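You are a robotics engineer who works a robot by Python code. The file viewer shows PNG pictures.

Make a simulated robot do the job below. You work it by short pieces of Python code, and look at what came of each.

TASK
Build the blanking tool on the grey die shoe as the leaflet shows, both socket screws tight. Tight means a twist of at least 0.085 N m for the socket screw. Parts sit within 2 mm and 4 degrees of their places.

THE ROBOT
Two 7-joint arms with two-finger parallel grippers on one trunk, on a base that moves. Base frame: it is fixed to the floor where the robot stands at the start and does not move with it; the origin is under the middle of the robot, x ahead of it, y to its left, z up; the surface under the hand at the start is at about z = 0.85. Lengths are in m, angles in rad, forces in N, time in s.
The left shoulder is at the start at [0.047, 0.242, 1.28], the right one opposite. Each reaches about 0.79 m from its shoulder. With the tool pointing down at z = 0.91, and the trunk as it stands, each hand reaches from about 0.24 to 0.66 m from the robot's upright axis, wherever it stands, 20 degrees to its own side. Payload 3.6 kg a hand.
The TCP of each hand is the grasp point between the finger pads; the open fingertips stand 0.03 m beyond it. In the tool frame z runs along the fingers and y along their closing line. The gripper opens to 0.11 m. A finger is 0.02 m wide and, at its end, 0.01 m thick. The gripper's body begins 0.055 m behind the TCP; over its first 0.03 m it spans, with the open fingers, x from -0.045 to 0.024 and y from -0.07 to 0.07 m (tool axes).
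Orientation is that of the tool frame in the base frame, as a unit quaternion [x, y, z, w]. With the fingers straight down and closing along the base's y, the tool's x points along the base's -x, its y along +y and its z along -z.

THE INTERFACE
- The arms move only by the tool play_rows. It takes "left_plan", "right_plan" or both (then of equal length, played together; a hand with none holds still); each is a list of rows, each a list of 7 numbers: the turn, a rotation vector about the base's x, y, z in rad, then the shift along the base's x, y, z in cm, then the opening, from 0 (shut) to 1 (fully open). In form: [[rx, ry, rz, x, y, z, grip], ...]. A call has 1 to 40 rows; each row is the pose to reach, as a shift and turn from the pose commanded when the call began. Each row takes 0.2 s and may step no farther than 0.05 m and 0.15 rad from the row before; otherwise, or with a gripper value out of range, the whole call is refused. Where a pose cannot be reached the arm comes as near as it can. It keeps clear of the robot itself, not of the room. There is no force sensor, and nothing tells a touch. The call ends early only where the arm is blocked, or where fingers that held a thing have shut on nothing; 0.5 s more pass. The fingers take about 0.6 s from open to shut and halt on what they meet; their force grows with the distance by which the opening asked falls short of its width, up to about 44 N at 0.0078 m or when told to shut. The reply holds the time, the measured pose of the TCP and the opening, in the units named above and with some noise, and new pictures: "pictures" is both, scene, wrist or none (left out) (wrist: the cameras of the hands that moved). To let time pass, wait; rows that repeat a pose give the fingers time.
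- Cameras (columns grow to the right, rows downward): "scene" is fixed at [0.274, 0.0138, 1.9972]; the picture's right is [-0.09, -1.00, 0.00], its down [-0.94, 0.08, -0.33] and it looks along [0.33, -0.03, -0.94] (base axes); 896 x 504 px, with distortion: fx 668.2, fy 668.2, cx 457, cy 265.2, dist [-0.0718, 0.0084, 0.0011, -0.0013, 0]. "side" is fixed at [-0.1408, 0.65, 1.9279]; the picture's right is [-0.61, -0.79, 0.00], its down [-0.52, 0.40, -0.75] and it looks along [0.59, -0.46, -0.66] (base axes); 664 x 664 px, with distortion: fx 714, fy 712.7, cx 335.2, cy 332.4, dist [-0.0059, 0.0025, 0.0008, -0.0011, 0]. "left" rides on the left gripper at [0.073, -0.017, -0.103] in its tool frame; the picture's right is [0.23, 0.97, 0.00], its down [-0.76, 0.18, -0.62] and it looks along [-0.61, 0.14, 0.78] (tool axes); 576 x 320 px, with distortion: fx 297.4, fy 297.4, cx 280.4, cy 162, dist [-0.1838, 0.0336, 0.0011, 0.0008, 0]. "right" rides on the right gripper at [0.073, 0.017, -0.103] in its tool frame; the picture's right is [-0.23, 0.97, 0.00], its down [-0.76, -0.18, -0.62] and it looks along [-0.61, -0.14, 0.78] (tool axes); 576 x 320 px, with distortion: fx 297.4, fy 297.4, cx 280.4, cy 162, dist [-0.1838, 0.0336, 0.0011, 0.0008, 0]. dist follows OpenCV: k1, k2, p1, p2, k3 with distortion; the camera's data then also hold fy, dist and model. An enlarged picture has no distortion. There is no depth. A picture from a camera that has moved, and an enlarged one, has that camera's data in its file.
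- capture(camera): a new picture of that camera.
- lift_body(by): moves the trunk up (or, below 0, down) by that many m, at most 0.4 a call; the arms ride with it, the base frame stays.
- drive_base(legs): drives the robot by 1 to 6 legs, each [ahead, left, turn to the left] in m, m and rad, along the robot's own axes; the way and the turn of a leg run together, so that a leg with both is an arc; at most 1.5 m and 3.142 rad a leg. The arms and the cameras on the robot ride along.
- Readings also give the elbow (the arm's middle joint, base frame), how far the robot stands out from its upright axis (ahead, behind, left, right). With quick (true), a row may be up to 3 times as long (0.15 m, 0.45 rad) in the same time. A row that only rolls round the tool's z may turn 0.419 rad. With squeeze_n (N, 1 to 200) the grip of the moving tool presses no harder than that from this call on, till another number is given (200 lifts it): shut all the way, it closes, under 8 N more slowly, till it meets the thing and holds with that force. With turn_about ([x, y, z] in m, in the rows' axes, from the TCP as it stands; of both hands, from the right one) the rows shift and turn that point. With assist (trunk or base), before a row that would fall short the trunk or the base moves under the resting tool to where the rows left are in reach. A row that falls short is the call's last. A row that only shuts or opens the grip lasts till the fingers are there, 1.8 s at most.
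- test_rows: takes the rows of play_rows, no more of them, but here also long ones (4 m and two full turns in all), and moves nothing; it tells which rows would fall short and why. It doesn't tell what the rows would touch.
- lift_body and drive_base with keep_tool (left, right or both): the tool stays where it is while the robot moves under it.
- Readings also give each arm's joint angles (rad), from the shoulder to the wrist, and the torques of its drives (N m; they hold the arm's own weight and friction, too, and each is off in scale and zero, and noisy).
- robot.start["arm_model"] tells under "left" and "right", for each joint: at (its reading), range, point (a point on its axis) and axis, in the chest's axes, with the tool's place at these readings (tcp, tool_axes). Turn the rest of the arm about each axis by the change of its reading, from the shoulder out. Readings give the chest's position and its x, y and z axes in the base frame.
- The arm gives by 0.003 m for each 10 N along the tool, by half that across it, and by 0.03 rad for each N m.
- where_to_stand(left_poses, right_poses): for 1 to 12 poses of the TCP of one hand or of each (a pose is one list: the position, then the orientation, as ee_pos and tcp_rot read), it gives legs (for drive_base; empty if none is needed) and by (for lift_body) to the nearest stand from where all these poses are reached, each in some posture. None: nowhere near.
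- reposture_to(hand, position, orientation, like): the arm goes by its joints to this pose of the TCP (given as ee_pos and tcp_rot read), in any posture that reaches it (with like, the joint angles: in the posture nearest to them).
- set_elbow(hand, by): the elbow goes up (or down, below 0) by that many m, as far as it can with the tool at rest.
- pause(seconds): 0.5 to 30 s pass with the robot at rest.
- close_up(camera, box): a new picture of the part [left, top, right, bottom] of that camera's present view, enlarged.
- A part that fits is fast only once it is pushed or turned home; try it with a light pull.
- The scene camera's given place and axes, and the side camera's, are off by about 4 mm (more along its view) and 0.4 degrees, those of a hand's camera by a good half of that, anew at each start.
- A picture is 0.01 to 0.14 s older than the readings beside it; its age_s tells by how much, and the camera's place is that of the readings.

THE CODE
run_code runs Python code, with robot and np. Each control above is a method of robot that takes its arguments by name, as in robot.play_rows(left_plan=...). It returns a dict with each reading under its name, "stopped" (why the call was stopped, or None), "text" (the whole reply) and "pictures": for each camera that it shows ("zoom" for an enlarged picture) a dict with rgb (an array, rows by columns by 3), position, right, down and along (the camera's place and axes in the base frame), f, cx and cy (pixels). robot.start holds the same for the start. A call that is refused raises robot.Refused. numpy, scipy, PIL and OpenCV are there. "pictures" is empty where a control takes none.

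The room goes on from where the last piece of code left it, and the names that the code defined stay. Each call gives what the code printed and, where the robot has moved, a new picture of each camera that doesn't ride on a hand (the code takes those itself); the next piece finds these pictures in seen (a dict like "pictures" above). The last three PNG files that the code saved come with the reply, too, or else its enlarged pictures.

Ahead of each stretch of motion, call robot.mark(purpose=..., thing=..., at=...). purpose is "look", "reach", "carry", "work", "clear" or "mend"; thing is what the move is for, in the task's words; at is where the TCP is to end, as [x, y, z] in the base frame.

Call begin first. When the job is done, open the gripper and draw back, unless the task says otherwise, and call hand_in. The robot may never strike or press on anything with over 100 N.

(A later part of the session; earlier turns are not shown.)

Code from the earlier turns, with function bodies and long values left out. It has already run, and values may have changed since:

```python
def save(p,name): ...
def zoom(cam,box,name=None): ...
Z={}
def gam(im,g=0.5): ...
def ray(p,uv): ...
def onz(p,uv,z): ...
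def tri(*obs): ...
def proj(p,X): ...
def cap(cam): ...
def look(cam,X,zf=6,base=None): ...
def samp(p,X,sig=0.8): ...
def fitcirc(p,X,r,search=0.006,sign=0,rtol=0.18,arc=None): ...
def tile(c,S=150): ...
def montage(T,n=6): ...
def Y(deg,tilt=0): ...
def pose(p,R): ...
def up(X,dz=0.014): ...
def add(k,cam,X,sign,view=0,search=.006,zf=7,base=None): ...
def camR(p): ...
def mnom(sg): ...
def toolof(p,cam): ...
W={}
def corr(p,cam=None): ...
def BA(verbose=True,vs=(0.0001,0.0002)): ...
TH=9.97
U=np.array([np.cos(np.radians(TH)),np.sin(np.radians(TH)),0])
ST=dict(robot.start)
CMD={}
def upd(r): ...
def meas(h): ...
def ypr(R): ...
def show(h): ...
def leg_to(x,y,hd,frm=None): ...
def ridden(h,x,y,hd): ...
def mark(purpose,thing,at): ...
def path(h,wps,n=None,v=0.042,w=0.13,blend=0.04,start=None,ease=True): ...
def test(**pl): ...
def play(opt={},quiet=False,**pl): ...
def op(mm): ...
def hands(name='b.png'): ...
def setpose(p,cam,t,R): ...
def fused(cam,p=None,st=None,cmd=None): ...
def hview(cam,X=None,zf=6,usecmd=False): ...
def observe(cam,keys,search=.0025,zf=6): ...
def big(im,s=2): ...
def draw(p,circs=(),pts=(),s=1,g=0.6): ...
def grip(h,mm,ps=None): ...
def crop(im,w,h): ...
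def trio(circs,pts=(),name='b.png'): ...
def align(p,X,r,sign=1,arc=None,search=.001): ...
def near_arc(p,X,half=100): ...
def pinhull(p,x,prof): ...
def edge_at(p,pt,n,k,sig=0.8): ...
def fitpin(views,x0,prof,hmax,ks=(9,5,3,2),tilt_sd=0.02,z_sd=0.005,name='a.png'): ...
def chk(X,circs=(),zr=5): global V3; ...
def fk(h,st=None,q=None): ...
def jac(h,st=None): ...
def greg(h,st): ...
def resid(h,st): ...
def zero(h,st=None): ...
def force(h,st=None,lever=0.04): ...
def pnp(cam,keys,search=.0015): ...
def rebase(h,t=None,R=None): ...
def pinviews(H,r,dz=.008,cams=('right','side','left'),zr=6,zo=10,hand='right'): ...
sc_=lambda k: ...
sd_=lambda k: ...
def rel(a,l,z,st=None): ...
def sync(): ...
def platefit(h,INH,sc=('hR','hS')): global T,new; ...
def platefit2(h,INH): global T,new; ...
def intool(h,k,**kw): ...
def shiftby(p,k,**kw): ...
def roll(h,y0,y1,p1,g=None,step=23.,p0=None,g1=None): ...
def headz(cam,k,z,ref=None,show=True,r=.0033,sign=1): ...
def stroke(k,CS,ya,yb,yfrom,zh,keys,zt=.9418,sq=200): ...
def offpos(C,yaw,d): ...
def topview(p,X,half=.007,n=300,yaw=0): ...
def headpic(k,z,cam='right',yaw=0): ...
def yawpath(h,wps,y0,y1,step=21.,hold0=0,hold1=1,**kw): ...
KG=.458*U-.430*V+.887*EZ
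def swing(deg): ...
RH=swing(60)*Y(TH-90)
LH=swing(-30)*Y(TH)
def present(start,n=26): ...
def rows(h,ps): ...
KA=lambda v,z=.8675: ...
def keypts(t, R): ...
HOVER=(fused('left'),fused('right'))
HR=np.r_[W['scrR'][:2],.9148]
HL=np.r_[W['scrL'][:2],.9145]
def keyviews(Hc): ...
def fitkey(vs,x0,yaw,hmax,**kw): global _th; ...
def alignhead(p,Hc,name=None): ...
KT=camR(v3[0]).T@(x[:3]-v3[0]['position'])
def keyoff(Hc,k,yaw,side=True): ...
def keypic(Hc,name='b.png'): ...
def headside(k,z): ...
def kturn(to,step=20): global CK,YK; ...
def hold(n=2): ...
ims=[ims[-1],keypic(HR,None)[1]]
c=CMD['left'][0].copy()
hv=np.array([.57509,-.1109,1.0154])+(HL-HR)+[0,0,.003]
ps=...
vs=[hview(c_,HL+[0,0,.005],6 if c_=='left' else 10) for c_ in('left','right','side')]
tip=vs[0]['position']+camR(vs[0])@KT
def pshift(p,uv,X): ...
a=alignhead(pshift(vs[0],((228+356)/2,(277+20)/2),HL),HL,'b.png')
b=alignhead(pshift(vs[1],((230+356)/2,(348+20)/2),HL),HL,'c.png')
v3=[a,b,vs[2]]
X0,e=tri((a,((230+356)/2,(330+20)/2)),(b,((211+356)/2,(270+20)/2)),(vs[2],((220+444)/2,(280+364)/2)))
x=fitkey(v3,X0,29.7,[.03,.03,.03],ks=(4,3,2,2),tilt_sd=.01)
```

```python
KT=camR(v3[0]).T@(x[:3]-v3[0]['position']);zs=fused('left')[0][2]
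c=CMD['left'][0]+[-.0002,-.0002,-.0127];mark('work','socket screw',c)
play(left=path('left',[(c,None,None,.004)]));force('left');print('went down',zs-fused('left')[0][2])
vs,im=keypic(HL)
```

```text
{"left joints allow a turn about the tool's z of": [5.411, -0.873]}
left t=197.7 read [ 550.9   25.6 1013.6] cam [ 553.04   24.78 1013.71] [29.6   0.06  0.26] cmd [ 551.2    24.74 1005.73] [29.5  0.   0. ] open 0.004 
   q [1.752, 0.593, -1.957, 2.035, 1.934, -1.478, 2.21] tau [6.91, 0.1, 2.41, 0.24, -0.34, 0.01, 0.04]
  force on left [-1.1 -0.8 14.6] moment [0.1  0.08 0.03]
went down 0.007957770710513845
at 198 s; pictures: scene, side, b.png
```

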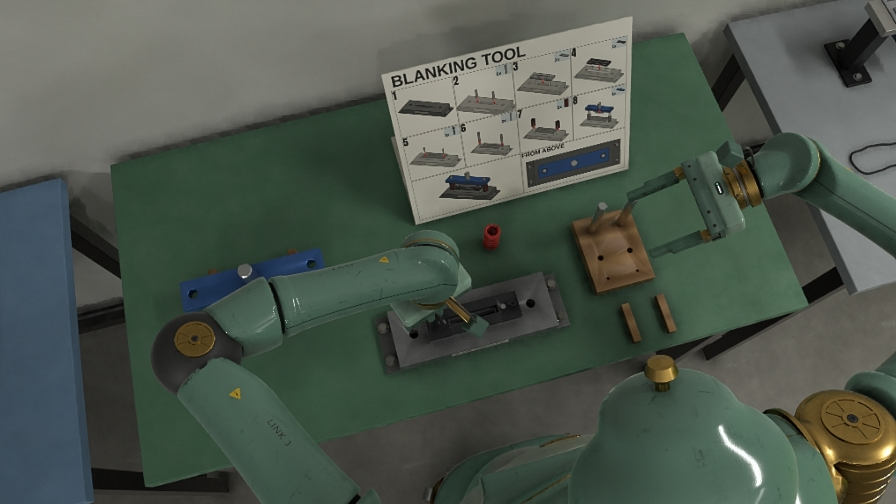

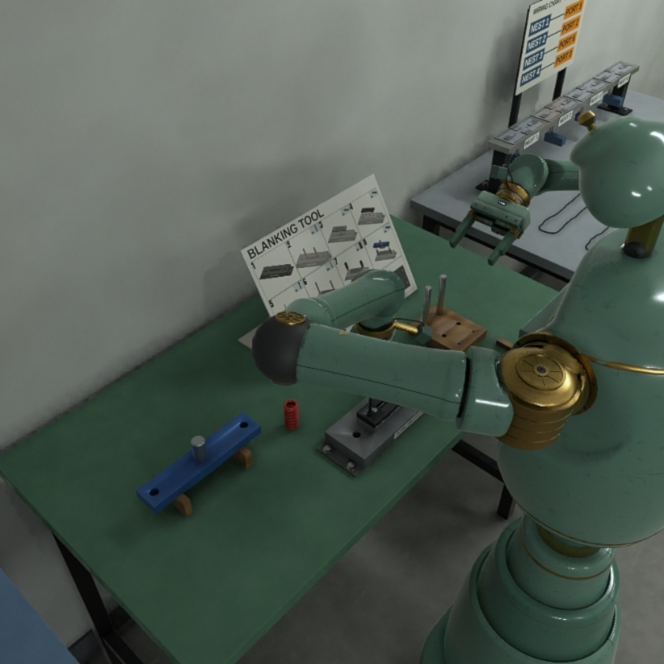

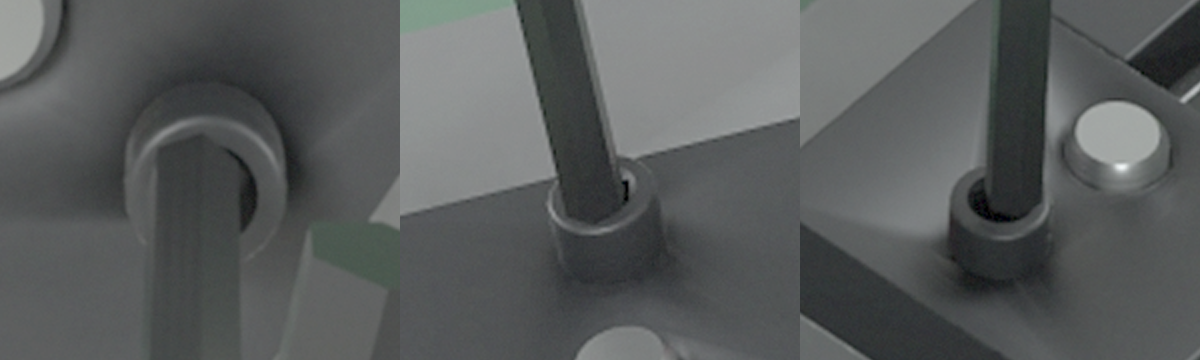

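```python
def keyoff2(Hc,yaw,guess):
    vs=[hview(c_,Hc+[0,0,.004],6 if c_=='left' else 10) for c_ in('left','right','side')]
    v3=[shiftby(vs[0],'tL'),alignhead(shiftby(vs[1],'pilR'),Hc,'c.png'),vs[2]]
    x=fitkey(v3,Hc+guess,yaw,[.03,.03,.03],ks=(6,4,3,2),tilt_sd=.005,z_sd=.001);print('tip',((x[:3]-Hc)*1000).round(2));return x[:3]-Hc
e=keyoff2(HL,29.6,[0,-.0013,0])
mark('mend','socket screw',c)
c=CMD['left'][0]+[-e[0]*.9,-e[1]*.9,.0057]
play(left=path('left',[(c,None,None,.004)]));force('left')
e=keyoff2(HL,29.6,[0,0,.001])
```

```text
shift left tL [-0.72 -0.84  0.  ] 0.03
shift right pilR [ 0.76 -1.27  0.  ] 0.055
pin tip [552.52  27.03 908.45] lean deg [0. 0.] res px 0.54
  shift right [-0.22 -0.49  0.  ]
pin tip [551.86  25.26 913.04] lean deg [ 0.53 -0.03] res px 0.4
tip [-0.45 -1.28 -1.41]
{"left joints allow a turn about the tool's z of": [5.411, -0.873]}
left t=198.6 read [ 552.6   26.3 1013.6] cam [ 553.66   26.34 1014.41] [29.69 -0.08  0.05] cmd [ 551.6    25.9  1011.43] [29.5  0.   0. ] open 0.004 
   q [1.754, 0.6, -1.955, 2.039, 1.93, -1.477, 2.206] tau [11.6, 0.4, 6.49, 0.15, 0.03, -0.02, 0.05]
  force on left [-0.8 -1.4 -1. ] moment [ 0.17 -0.27  0.01]
shift left tL [-0.57 -0.23  0.  ] 0.019
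shift right pilR [ 1.27 -1.6   0.  ] 0.035
pin tip [552.15  27.38 908.45] lean deg [0. 0.] res px 0.48
  shift right [ 0.16 -0.83  0.  ]
pin tip [553.53  26.76 912.48] lean deg [0.56 0.24] res px 0.55
tip [ 1.23  0.21 -1.97]
at 199 s; pictures: scene, side, c.png, a.png
```

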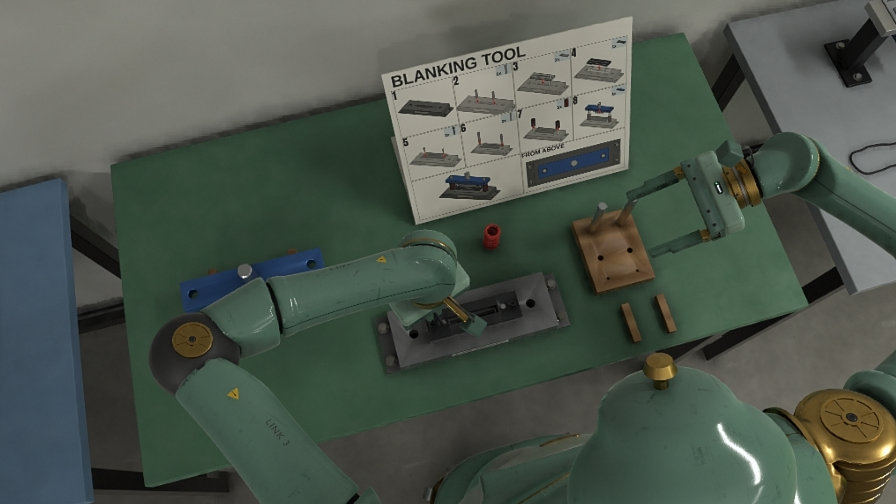

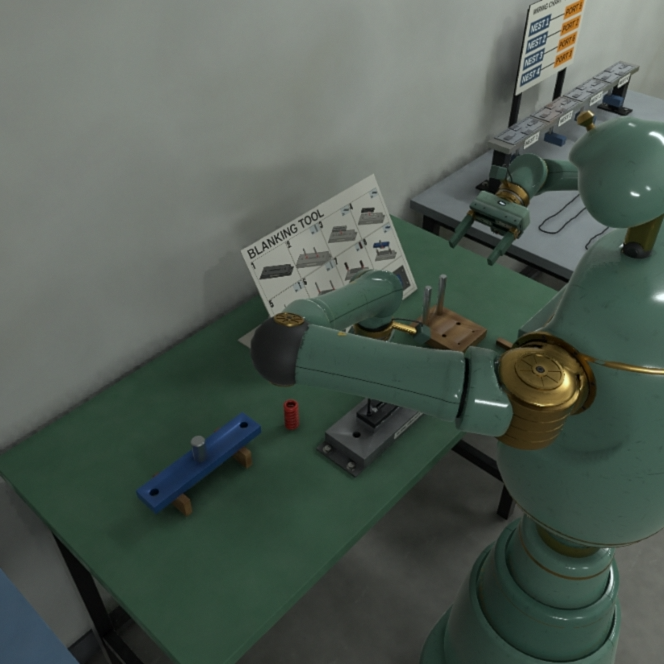

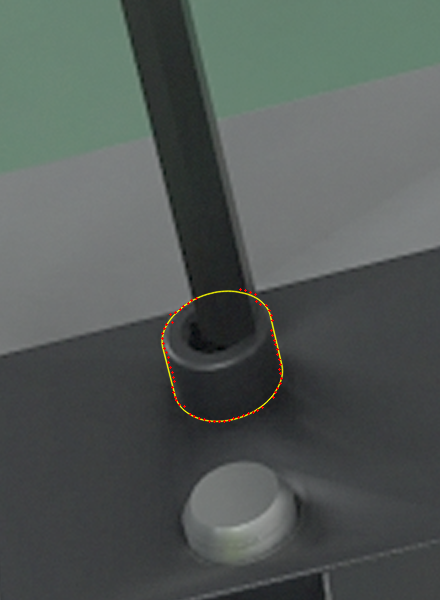

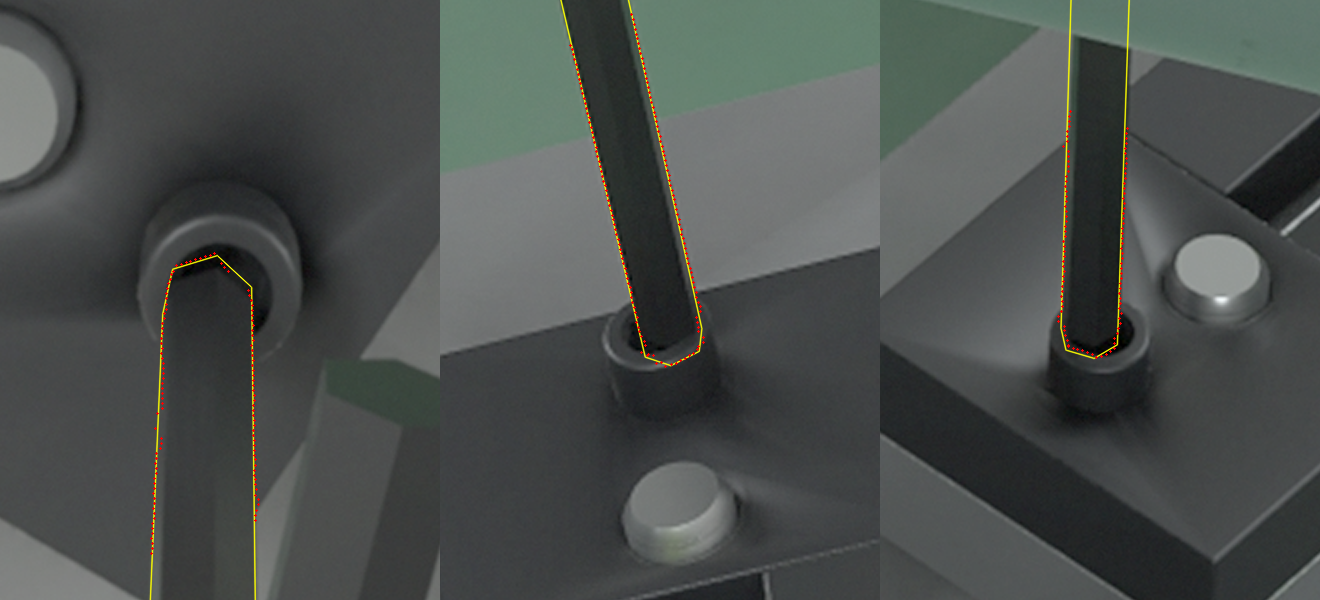

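```python
c=CMD['left'][0].copy();R=CMD['left'][1]
play(left=[(c+[-.0005,0,-.0003],R,0),(c+[-.0008,.0001,-.0010],R,0),(c+[-.0008,.0001,-.0025],R,0)]);force('left');print('went down',zs-fused('left')[0][2])
vs,im=keypic(HL)
```

```text
{"left joints allow a turn about the tool's z of": [5.411, -0.873]}
left t=199.7 read [ 552.1   25.1 1011.6] cam [ 551.41   25.2  1014.01] [29.61  0.1   0.11] cmd [ 550.8    26.   1008.93] [29.5  0.   0. ] open 0.004 
   q [1.752, 0.597, -1.957, 2.037, 1.93, -1.475, 2.208] tau [11.21, 0.14, 6.57, 0.07, -0.1, 0.06, 0.05]
  force on left [-1.5 -0.6  0.2] moment [ 0.1  -0.23  0.01]
went down 0.008805948217087689
at 200 s; pictures: scene, side, b.png
```

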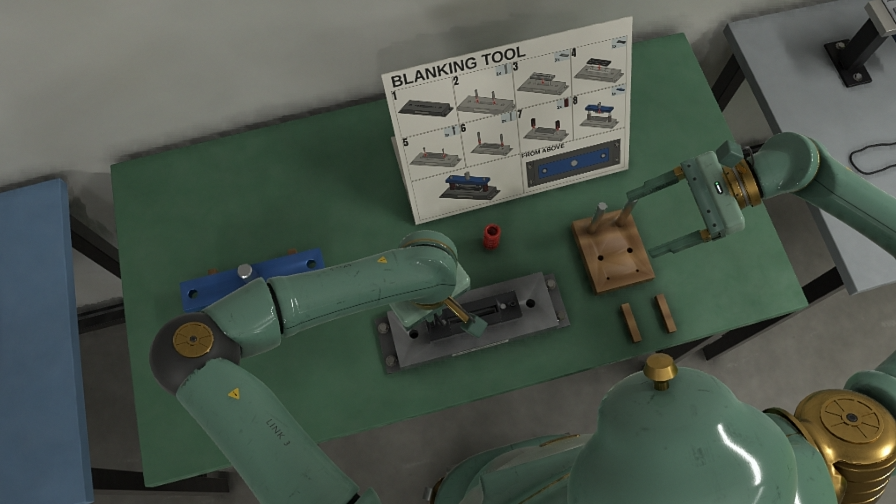

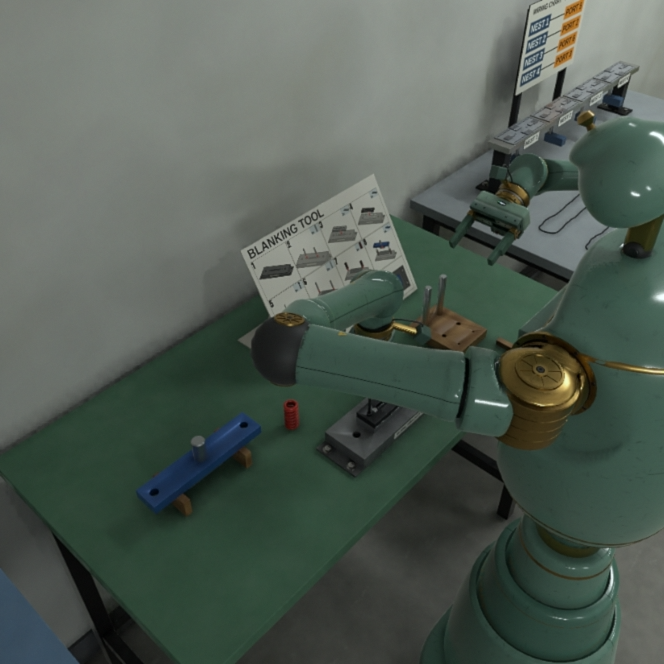

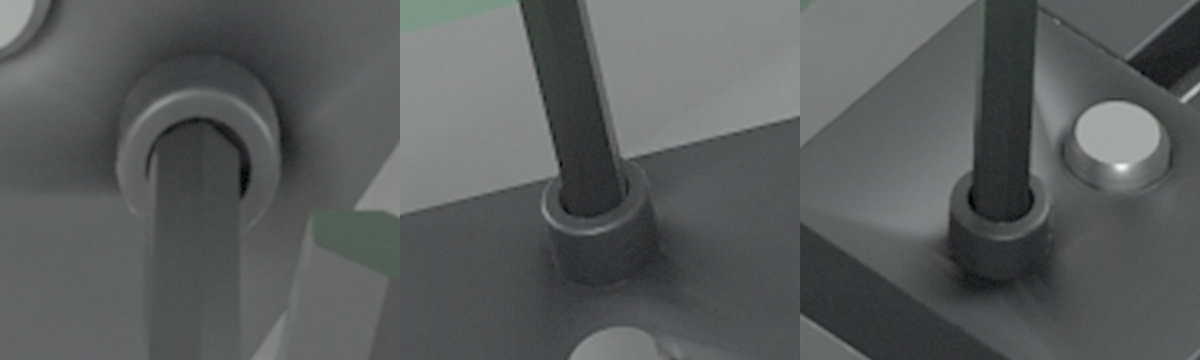

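```python
CK=CMD['left'][0]+[-.0001,.0002,-.0032];mark('work','socket screw',CK)
play(left=path('left',[(CK,None,None,.002)]));w=force('left');dn=zs-fused('left')[0][2];print('went down',dn)
ims=[keypic(HL,None)[1]];YK=29.5
if dn>.0102:
    for d_ in(9,4,4,4,5):
        tq=kturn(YK-d_);ims.append(keypic(HL,None)[1])
        if tq>.2: hold(1);break
save(np.vstack(ims[:1]+ims[-2:]),'a.png')
```

```text
{"left joints allow a turn about the tool's z of": [5.411, -0.873]}
left t=200.6 read [ 550.4   26.2 1009.5] cam [ 551.3    26.43 1010.22] [29.7   0.01  0.08] cmd [ 550.7    26.2  1005.73] [29.5  0.   0. ] open 0.004 
   q [1.745, 0.599, -1.958, 2.037, 1.92, -1.471, 2.208] tau [10.95, -0.7, 5.47, 0.4, -0.22, 0.01, 0.09]
  force on left [-1.   0.3  3.1] moment [-0.18 -0.01 -0.02]
went down 0.011751569016273944
{"left joints allow a turn about the tool's z of": [5.236, -1.047]}
left t=201.1 read [ 550.5   26.4 1009.5] cam [ 552.31   25.78 1010.42] [21.07  0.28  0.25] cmd [ 550.7   26.2 1005.7] [20.5  0.   0. ] open 0.0041 
   q [1.735, 0.599, -1.944, 2.032, 1.927, -1.489, 2.059] tau [10.62, -1.48, 6.17, 0.16, -0.4, -0.06, -0.28]
  twist 0.307
twist [0.307]
at 202 s; pictures: scene, side, a.png
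```

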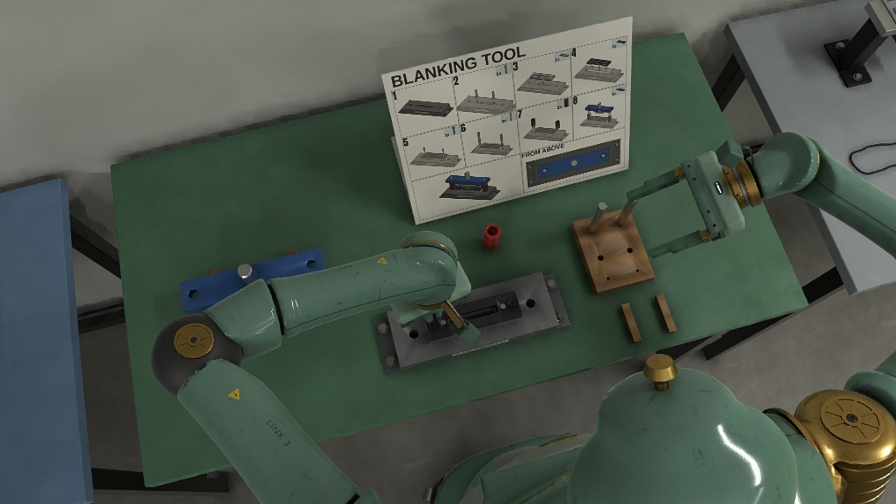

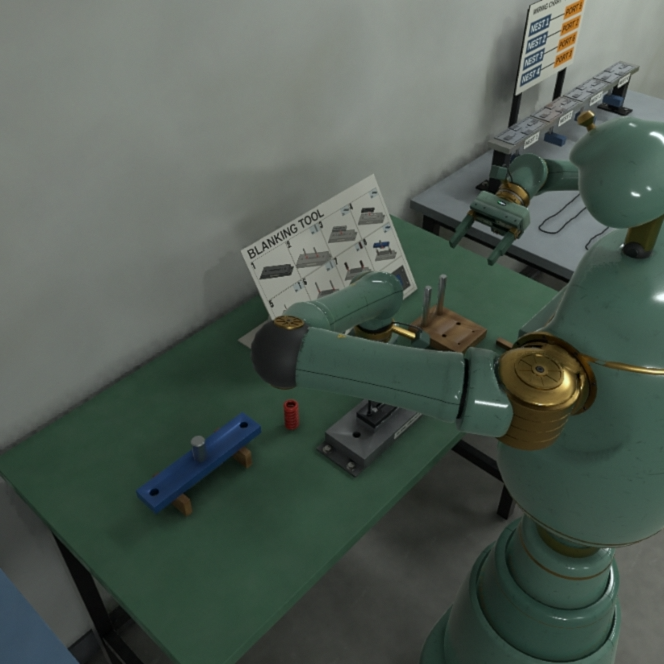

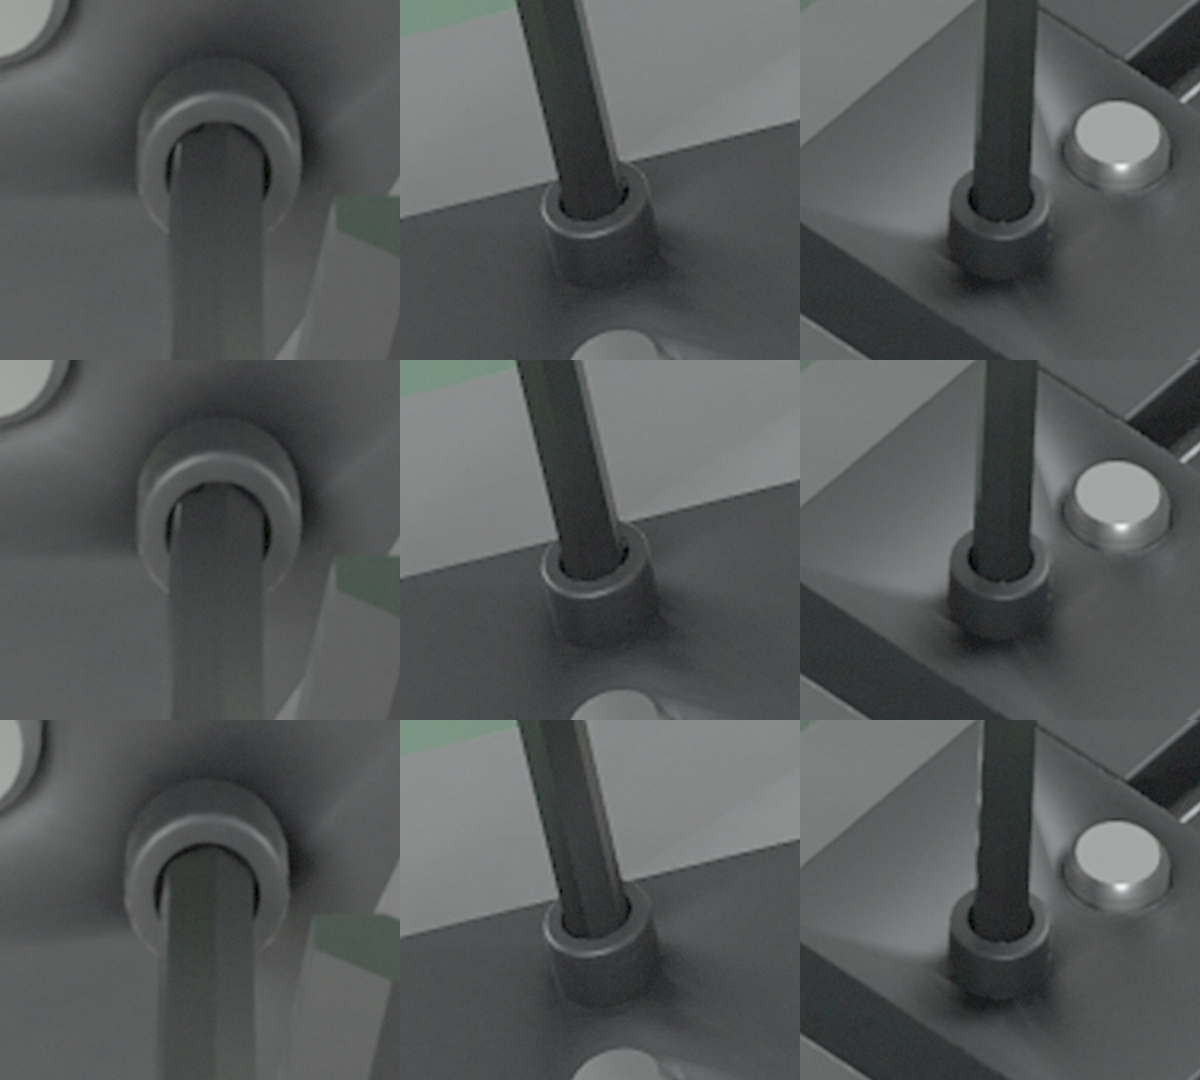

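```python
c=CMD['left'][0].copy();rebase('right')
mark('carry','hex key',HOVER[0][0])
pl=[(c+[0,0,.001],Y(22),0)];pl+=path('left',[(c+[0,0,.012],None,None,.008),(c+[0,0,.04],),(HOVER[0][0]+[0,0,-.003],LH)],start=pl[0][:2],v=.035)
pr=path('right',[(HOVER[1][0]-RH.apply([0,0,.04]),RH,op(26))],n=len(pl))
test(left=pl,right=pr);play(left=pl,right=pr)
tl,Rl=fused('left');AX=[tl+Rl.apply([0,0,z]) for z in(.03,.05,.07,.099)];tr,Rr=fused('right');print(Rr.inv().apply(np.array(AX)-tr)*1000)
save(np.hstack([draw(hview('right',AX[1],2.5),pts=AX),draw(hview('left',AX[1],2.5),pts=AX)]),'a.png')
save(np.hstack([topview(hview('scene',X,12),X,n=330) for X in(HL,HR)]),'c.png')
```

```text
9 rows: every row is in reach
{"left joints allow a turn about the tool's z of": [5.061, -2.269], "right joints allow a turn about the tool's z of": [4.014, -1.92]}
left t=203.8 read [ 580.5  -77.7 1112.1] cam [ 582.58  -77.98 1114.13] [  9.84  -0.04 -30.13] cmd [ 581.26  -78.5  1109.18] [  9.97  -0.   -30.  ] open 0.004 
   q [1.669, 0.611, -1.606, 2.014, 2.005, -1.204, 1.705] tau [11.5, 0.39, 7.12, 0.05, 0.16, 0.44, 0.0]
right t=203.8 read [ 593.8 -153.6 1096.2] cam [ 594.49 -153.14 1097.69] [-80.19  60.04  -0.22] cmd [ 594.53 -153.26 1097.41] [-80.03  60.     0.  ] open 0.0367 
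   q [1.178, 0.885, -1.3, 2.053, -1.473, 0.829, -0.946] tau [13.06, 3.45, 7.22, 1.91, 0.31, -0.29, 0.0]
[[ 22.1452   0.5784  58.3719]
 [  2.1453   0.6014  58.3138]
 [-17.8546   0.6243  58.2557]
 [-46.8544   0.6577  58.1714]]
at 204 s; pictures: scene, side, a.png, c.png
```

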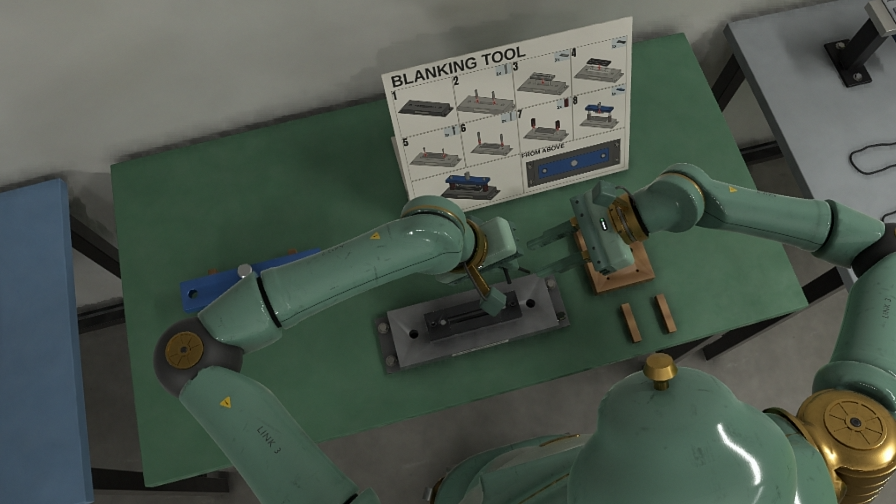

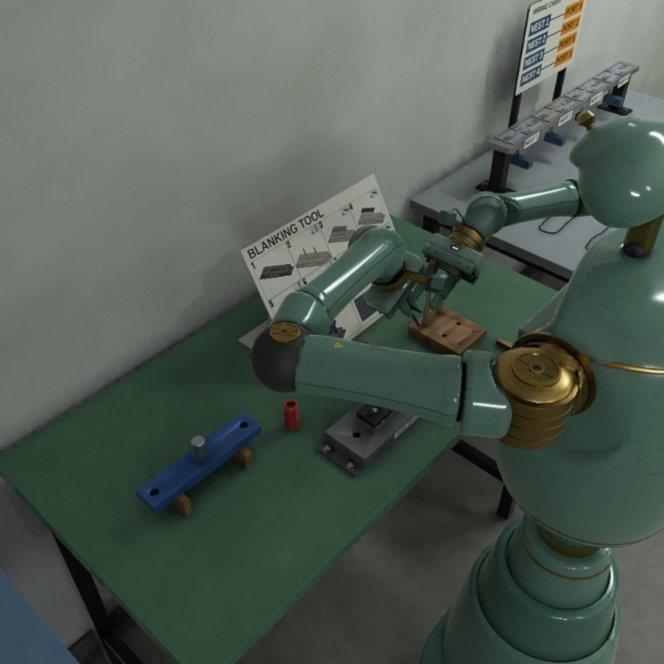

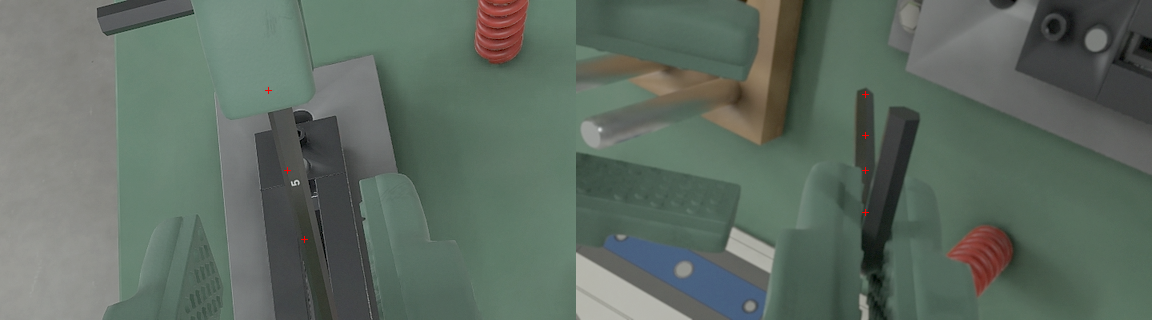

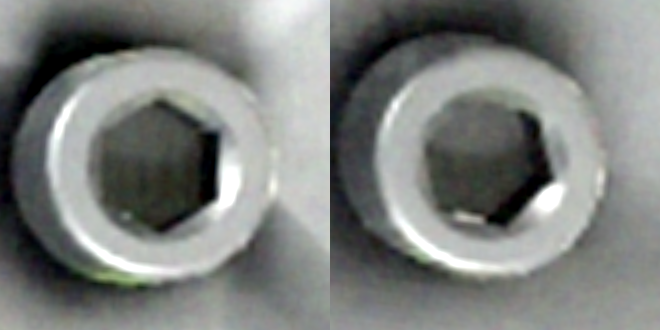

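```python
c=CMD['right'][0]+Rr.apply([.0015,.0014,.038]);mark('reach','hex key',c)
ps=path('right',[(c,None,op(16),.016)]);ps+=grip('right',0,ps)
play(right=ps,opt=dict(squeeze_n=20))
assert .003<ST['right_opening']<.007
play(left=grip('left',20))
KP=keypts(*fused('right'))
save(np.hstack([draw(hview('right',KP[2],1.7),pts=KP),draw(hview('left',KP[2],2.5),pts=KP)]),'a.png')
# springs
sp=corr(Z['spr'],'scene');print(tri((sp,(797,184)),(corr(Z['s_shoe'],'side'),(213,45))),tri((sp,(353,311)),(corr(Z['s_blue'],'side'),(593,145))))
```

```text
{"right joints allow a turn about the tool's z of": [3.84, -2.094]}
right t=206.7 read [ 588.9 -120.9 1079.7] cam [ 589.   -120.87 1079.67] [-80.41  59.92  -0.17] cmd [ 590.09 -119.85 1079.74] [-80.03  60.     0.  ] open 0.0047 
   q [1.192, 0.787, -1.372, 2.016, -1.553, 0.756, -0.848] tau [12.41, 2.28, 6.93, 2.87, 0.35, -0.23, 0.03]
{"left joints allow a turn about the tool's z of": [5.061, -2.269]}
left t=207.3 read [ 580.8  -77.5 1112.4] cam [ 581.96  -77.87 1112.63] [ 10.36   0.03 -30.11] cmd [ 581.26  -78.5  1109.18] [  9.97  -0.   -30.  ] open 0.02 
   q [1.672, 0.611, -1.607, 2.012, 2.005, -1.204, 1.714] tau [12.46, 0.63, 6.91, 0.2, 0.03, 0.32, 0.02]
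(array([ 0.7107, -0.09  ,  0.9102]), [np.float64(0.2), np.float64(0.2)]) (array([0.6647, 0.1296, 0.9101]), [np.float64(0.2), np.float64(0.2)])
at 207 s; pictures: scene, side, a.png
```

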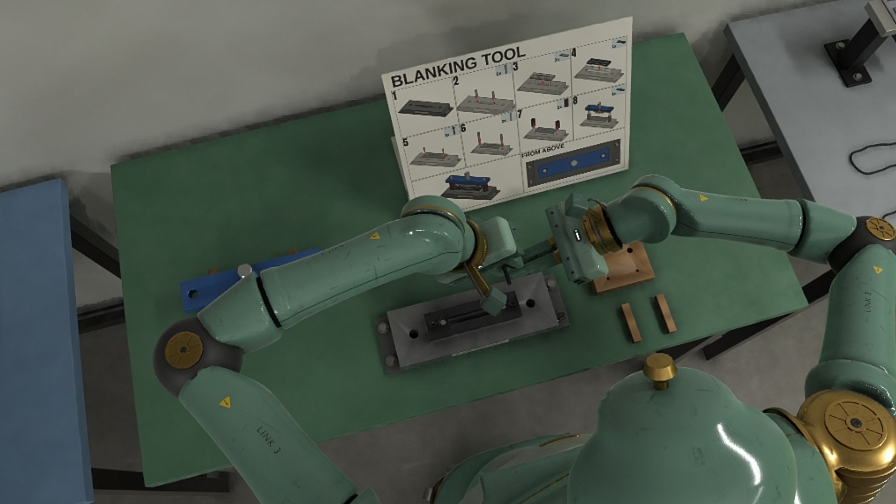

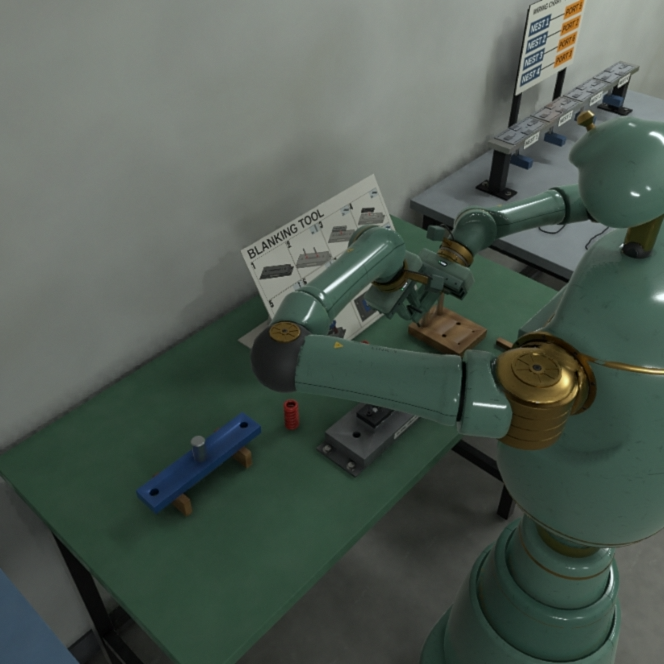

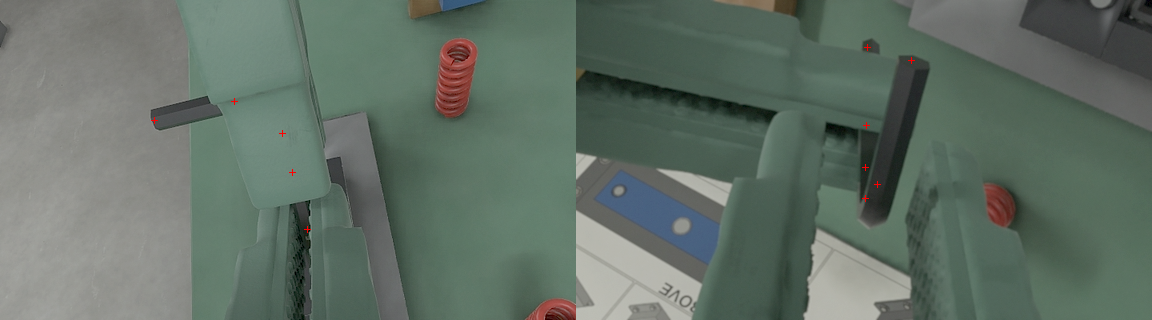

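```python
cl=CMD['left'][0];rebase('right')
pl=path('left',[(cl-LH.apply([0,0,.045]),None,op(34),.025),([.545,.08,1.17],swing(-12)*Y(-25,4),op(60)),([.523,.25,1.14],Y(-89,12),op(85))])
back=present((KG+[0,0,.003],Y(TH-270)))[::-1][1:]+[(KG+[0,0,.003],Y(TH-270),0)]
pr=[(CMD['right'][0],CMD['right'][1],0)]*2+back
test(right=pr,left=pl);mark('carry','hex key',KG)
play(right=pr,left=pl);zero('right')
p=hview('right',KA(-.43),1.7);save(draw(p,pts=[KA(v) for v in(-.3808,-.40,-.428,-.45,-.462)]+[KA(-.473)+.033*U],s=2),'b.png')
```

```text
28 rows: every row is in reach
{"left joints allow a turn about the tool's z of": [3.142, -3.491], "right joints allow a turn about the tool's z of": [0.873, -5.934]}
right t=213.4 read [ 524.3 -344.1  891.4] cam [ 524.55 -343.59  889.69] [99.93 -0.13 -0.08] cmd [ 525.53 -344.21  890.  ] [99.97  0.    0.  ] open 0.0047 
   q [1.045, 1.007, -1.656, 2.225, -2.667, 1.566, 2.421] tau [9.79, 5.0, 5.18, 3.14, -0.08, 0.14, 0.0]
left t=213.4 read [ 523.7  249.8 1143. ] cam [ 523.15  250.92 1142.75] [-88.83 -12.     0.22] cmd [ 523.  250. 1140.] [-89. -12.   0.] open 0.0863 
   q [1.595, 1.318, -1.351, 1.934, 2.468, -2.002, -0.421] tau [8.29, 0.55, 6.42, 0.37, 0.13, 0.06, -0.03]
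at 213 s; pictures: scene, side, b.png
```

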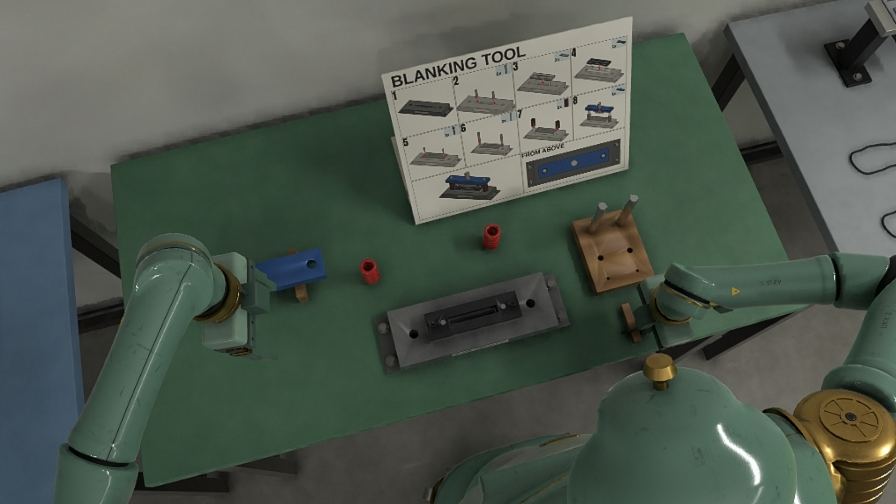

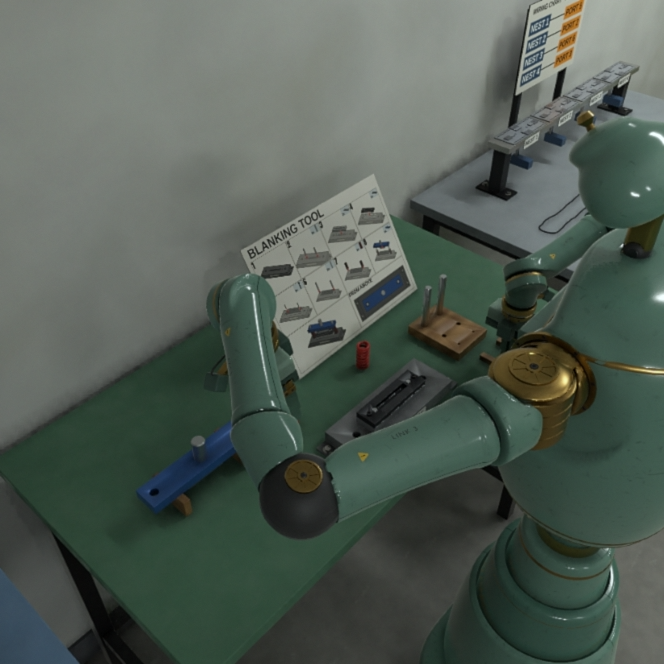

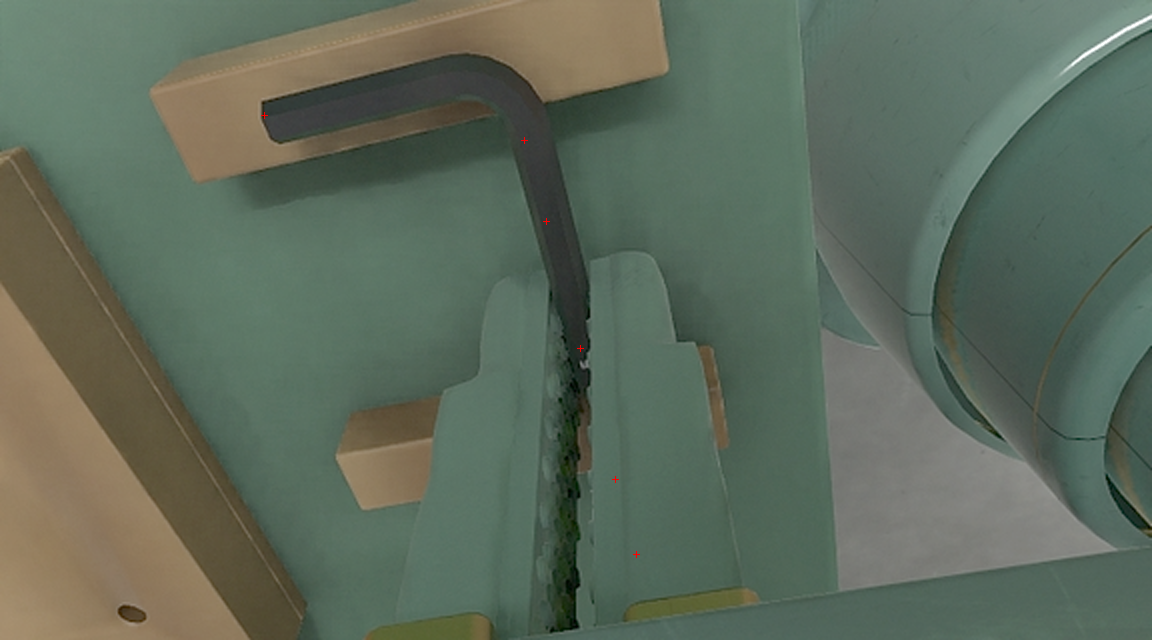

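```python
c=CMD['right'][0]+[.0004,0,-.0037]
ps=path('right',[(c,None,None,.003)]);ps+=grip('right',20,ps);play(right=ps,quiet=True)
YP=Y(TH-270);mark('reach','guide pillar',W['p1']-[0,0,.01])
ps=path('right',[(c+[0,0,.02],None,op(24),.02),(c+[0,0,.10]+.03*U,),(W['p1']+[0,0,.09]-.03*U,YP,op(38)),(W['p1']+[0,0,.065],),(W['p1']+[0,0,.040],None,None,.02)]);test(right=ps)
play(right=ps,opt=dict(squeeze_n=200))
T=[];new=[];e=intool('right','p1');save(montage(T),'a.png')
save(np.vstack([crop(draw(Z['key3']),896,380),crop(draw(hview('scene',[.53,-.335,.866],9)),896,380)]),'b.png')
```

```text
{"right joints allow a turn about the tool's z of": [0.873, -5.934]}
10 rows: every row is in reach
{"right joints allow a turn about the tool's z of": [1.396, -5.061]}
right t=216.7 read [ 710.3 -270.5 1019.1] cam [ 710.34 -269.19 1018.73] [100.09   0.18   0.15] cmd [ 710.68 -271.41 1019.41] [99.97  0.    0.  ] open 0.039 
   q [1.447, 0.66, -1.511, 1.634, -2.314, 1.84, 1.96] tau [15.5, 2.16, 7.37, 0.74, -0.26, 0.02, 0.08]
0 right p1 [ 709.75 -270.53  979.41] d [-0.93  0.88  0.  ] dia 12.79 res 0.022
   p1 in tool frame [ 0.52  0.57 39.51]
at 217 s; pictures: scene, side, a.png, b.png
```

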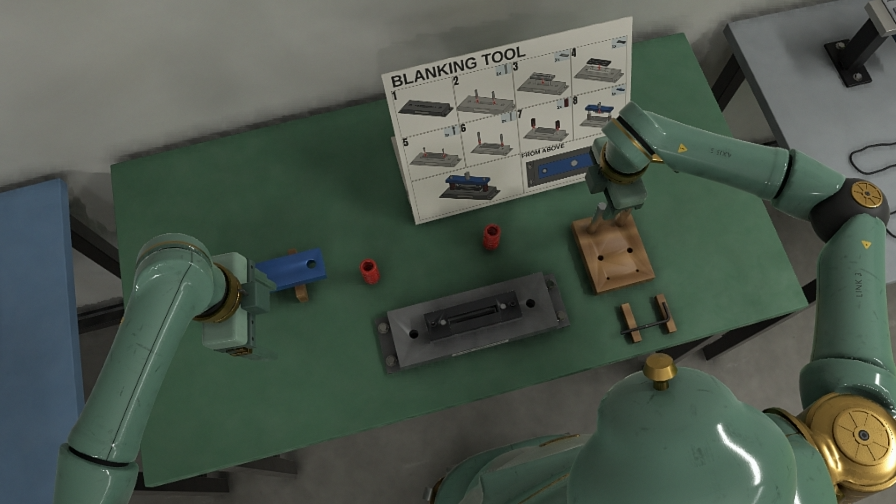

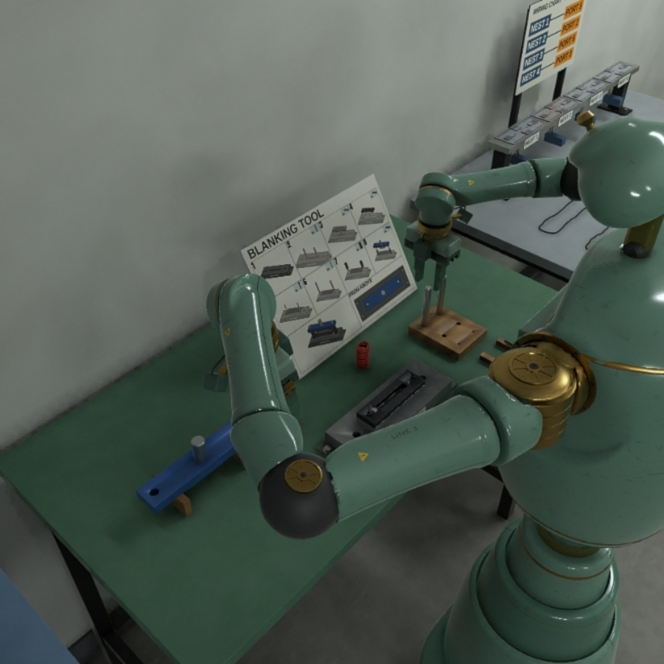

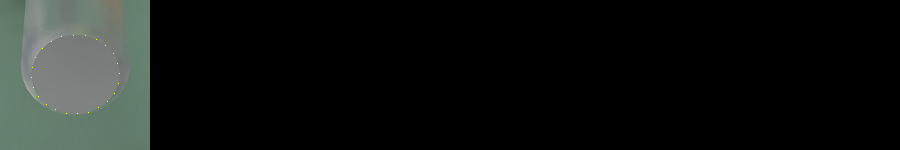

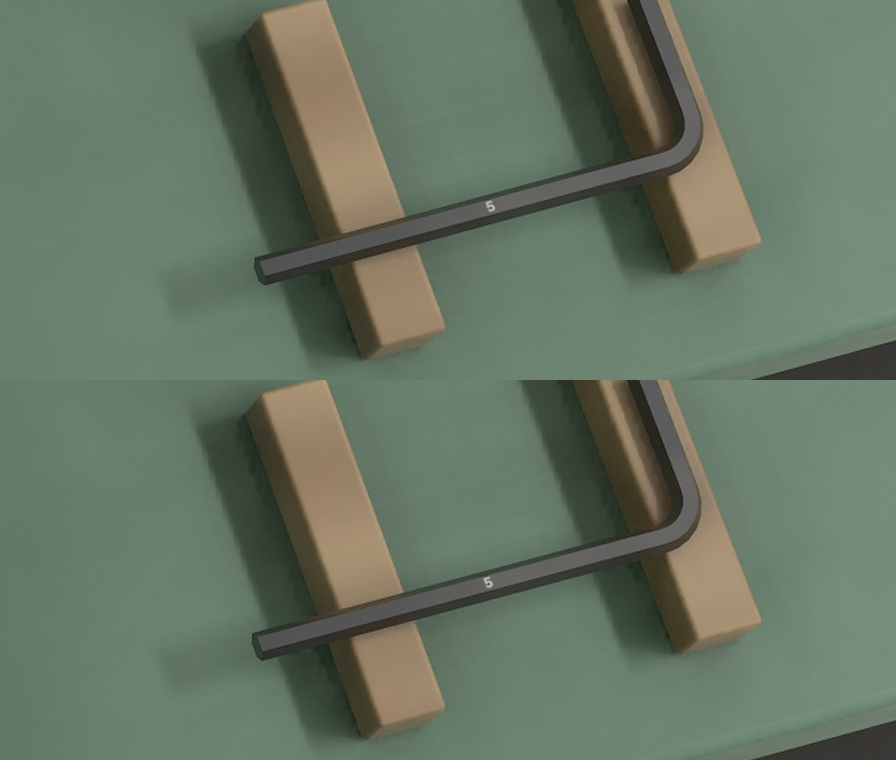

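```python
c=CMD['right'][0]+e*[.8,.8,1]+[0,0,-.008]
ps=path('right',[(c,None,op(28),.018)]);ps+=grip('right',0,ps);play(right=ps)
assert .012<ST['right_opening']<.017
g=CMD['right'][0];H=W['pilL'];LP=fused('right')[0][2]-.8546;hv=H+[0,0,LP+.011];print(LP)
mark('carry','guide pillar',H+[0,0,LP-.025])
ps=path('right',[(g+[0,0,.025],None,None,.015),(g+[0,0,.105],),(hv+[0,0,.065],),(hv,None,None,.022)],blend=.03);test(right=ps)
play(right=ps);zero('right')
PIL=[(0,.0064),(.004,.008),(.10,.008)]
vs=[hview(c_,H+[0,0,.010],5 if c_=='right' else 7) for c_ in('right','side','left','scene')]
save(montage([crop(draw(v,[(H,.008)],s=2,g=.6),600,560) for v in vs],2),'b.png')
```

```text
{"right joints allow a turn about the tool's z of": [1.222, -5.061]}
right t=218.4 read [ 711.5 -272.5  970.3] cam [ 712.12 -271.97  971.71] [100.1   -0.12   0.15] cmd [ 710.23 -271.96  971.9 ] [99.97  0.    0.  ] open 0.0153 
   q [1.347, 0.642, -1.517, 1.578, -2.342, 1.74, 1.976] tau [15.9, 1.23, 6.65, 0.63, -0.15, -0.03, -0.01]
0.11640352524021735
16 rows: every row is in reach
{"right joints allow a turn about the tool's z of": [0.698, -5.585]}
right t=222.0 read [ 545.    63.3 1005.9] cam [ 543.52   64.85 1006.23] [99.95 -0.11  0.04] cmd [ 546.29   60.98 1007.84] [99.97  0.    0.  ] open 0.0153 
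   q [1.398, -0.325, -1.564, 1.133, -2.419, 1.876, 2.429] tau [14.84, -1.82, 6.82, 1.55, -0.13, 0.1, 0.03]
at 222 s; pictures: scene, side, b.png
```

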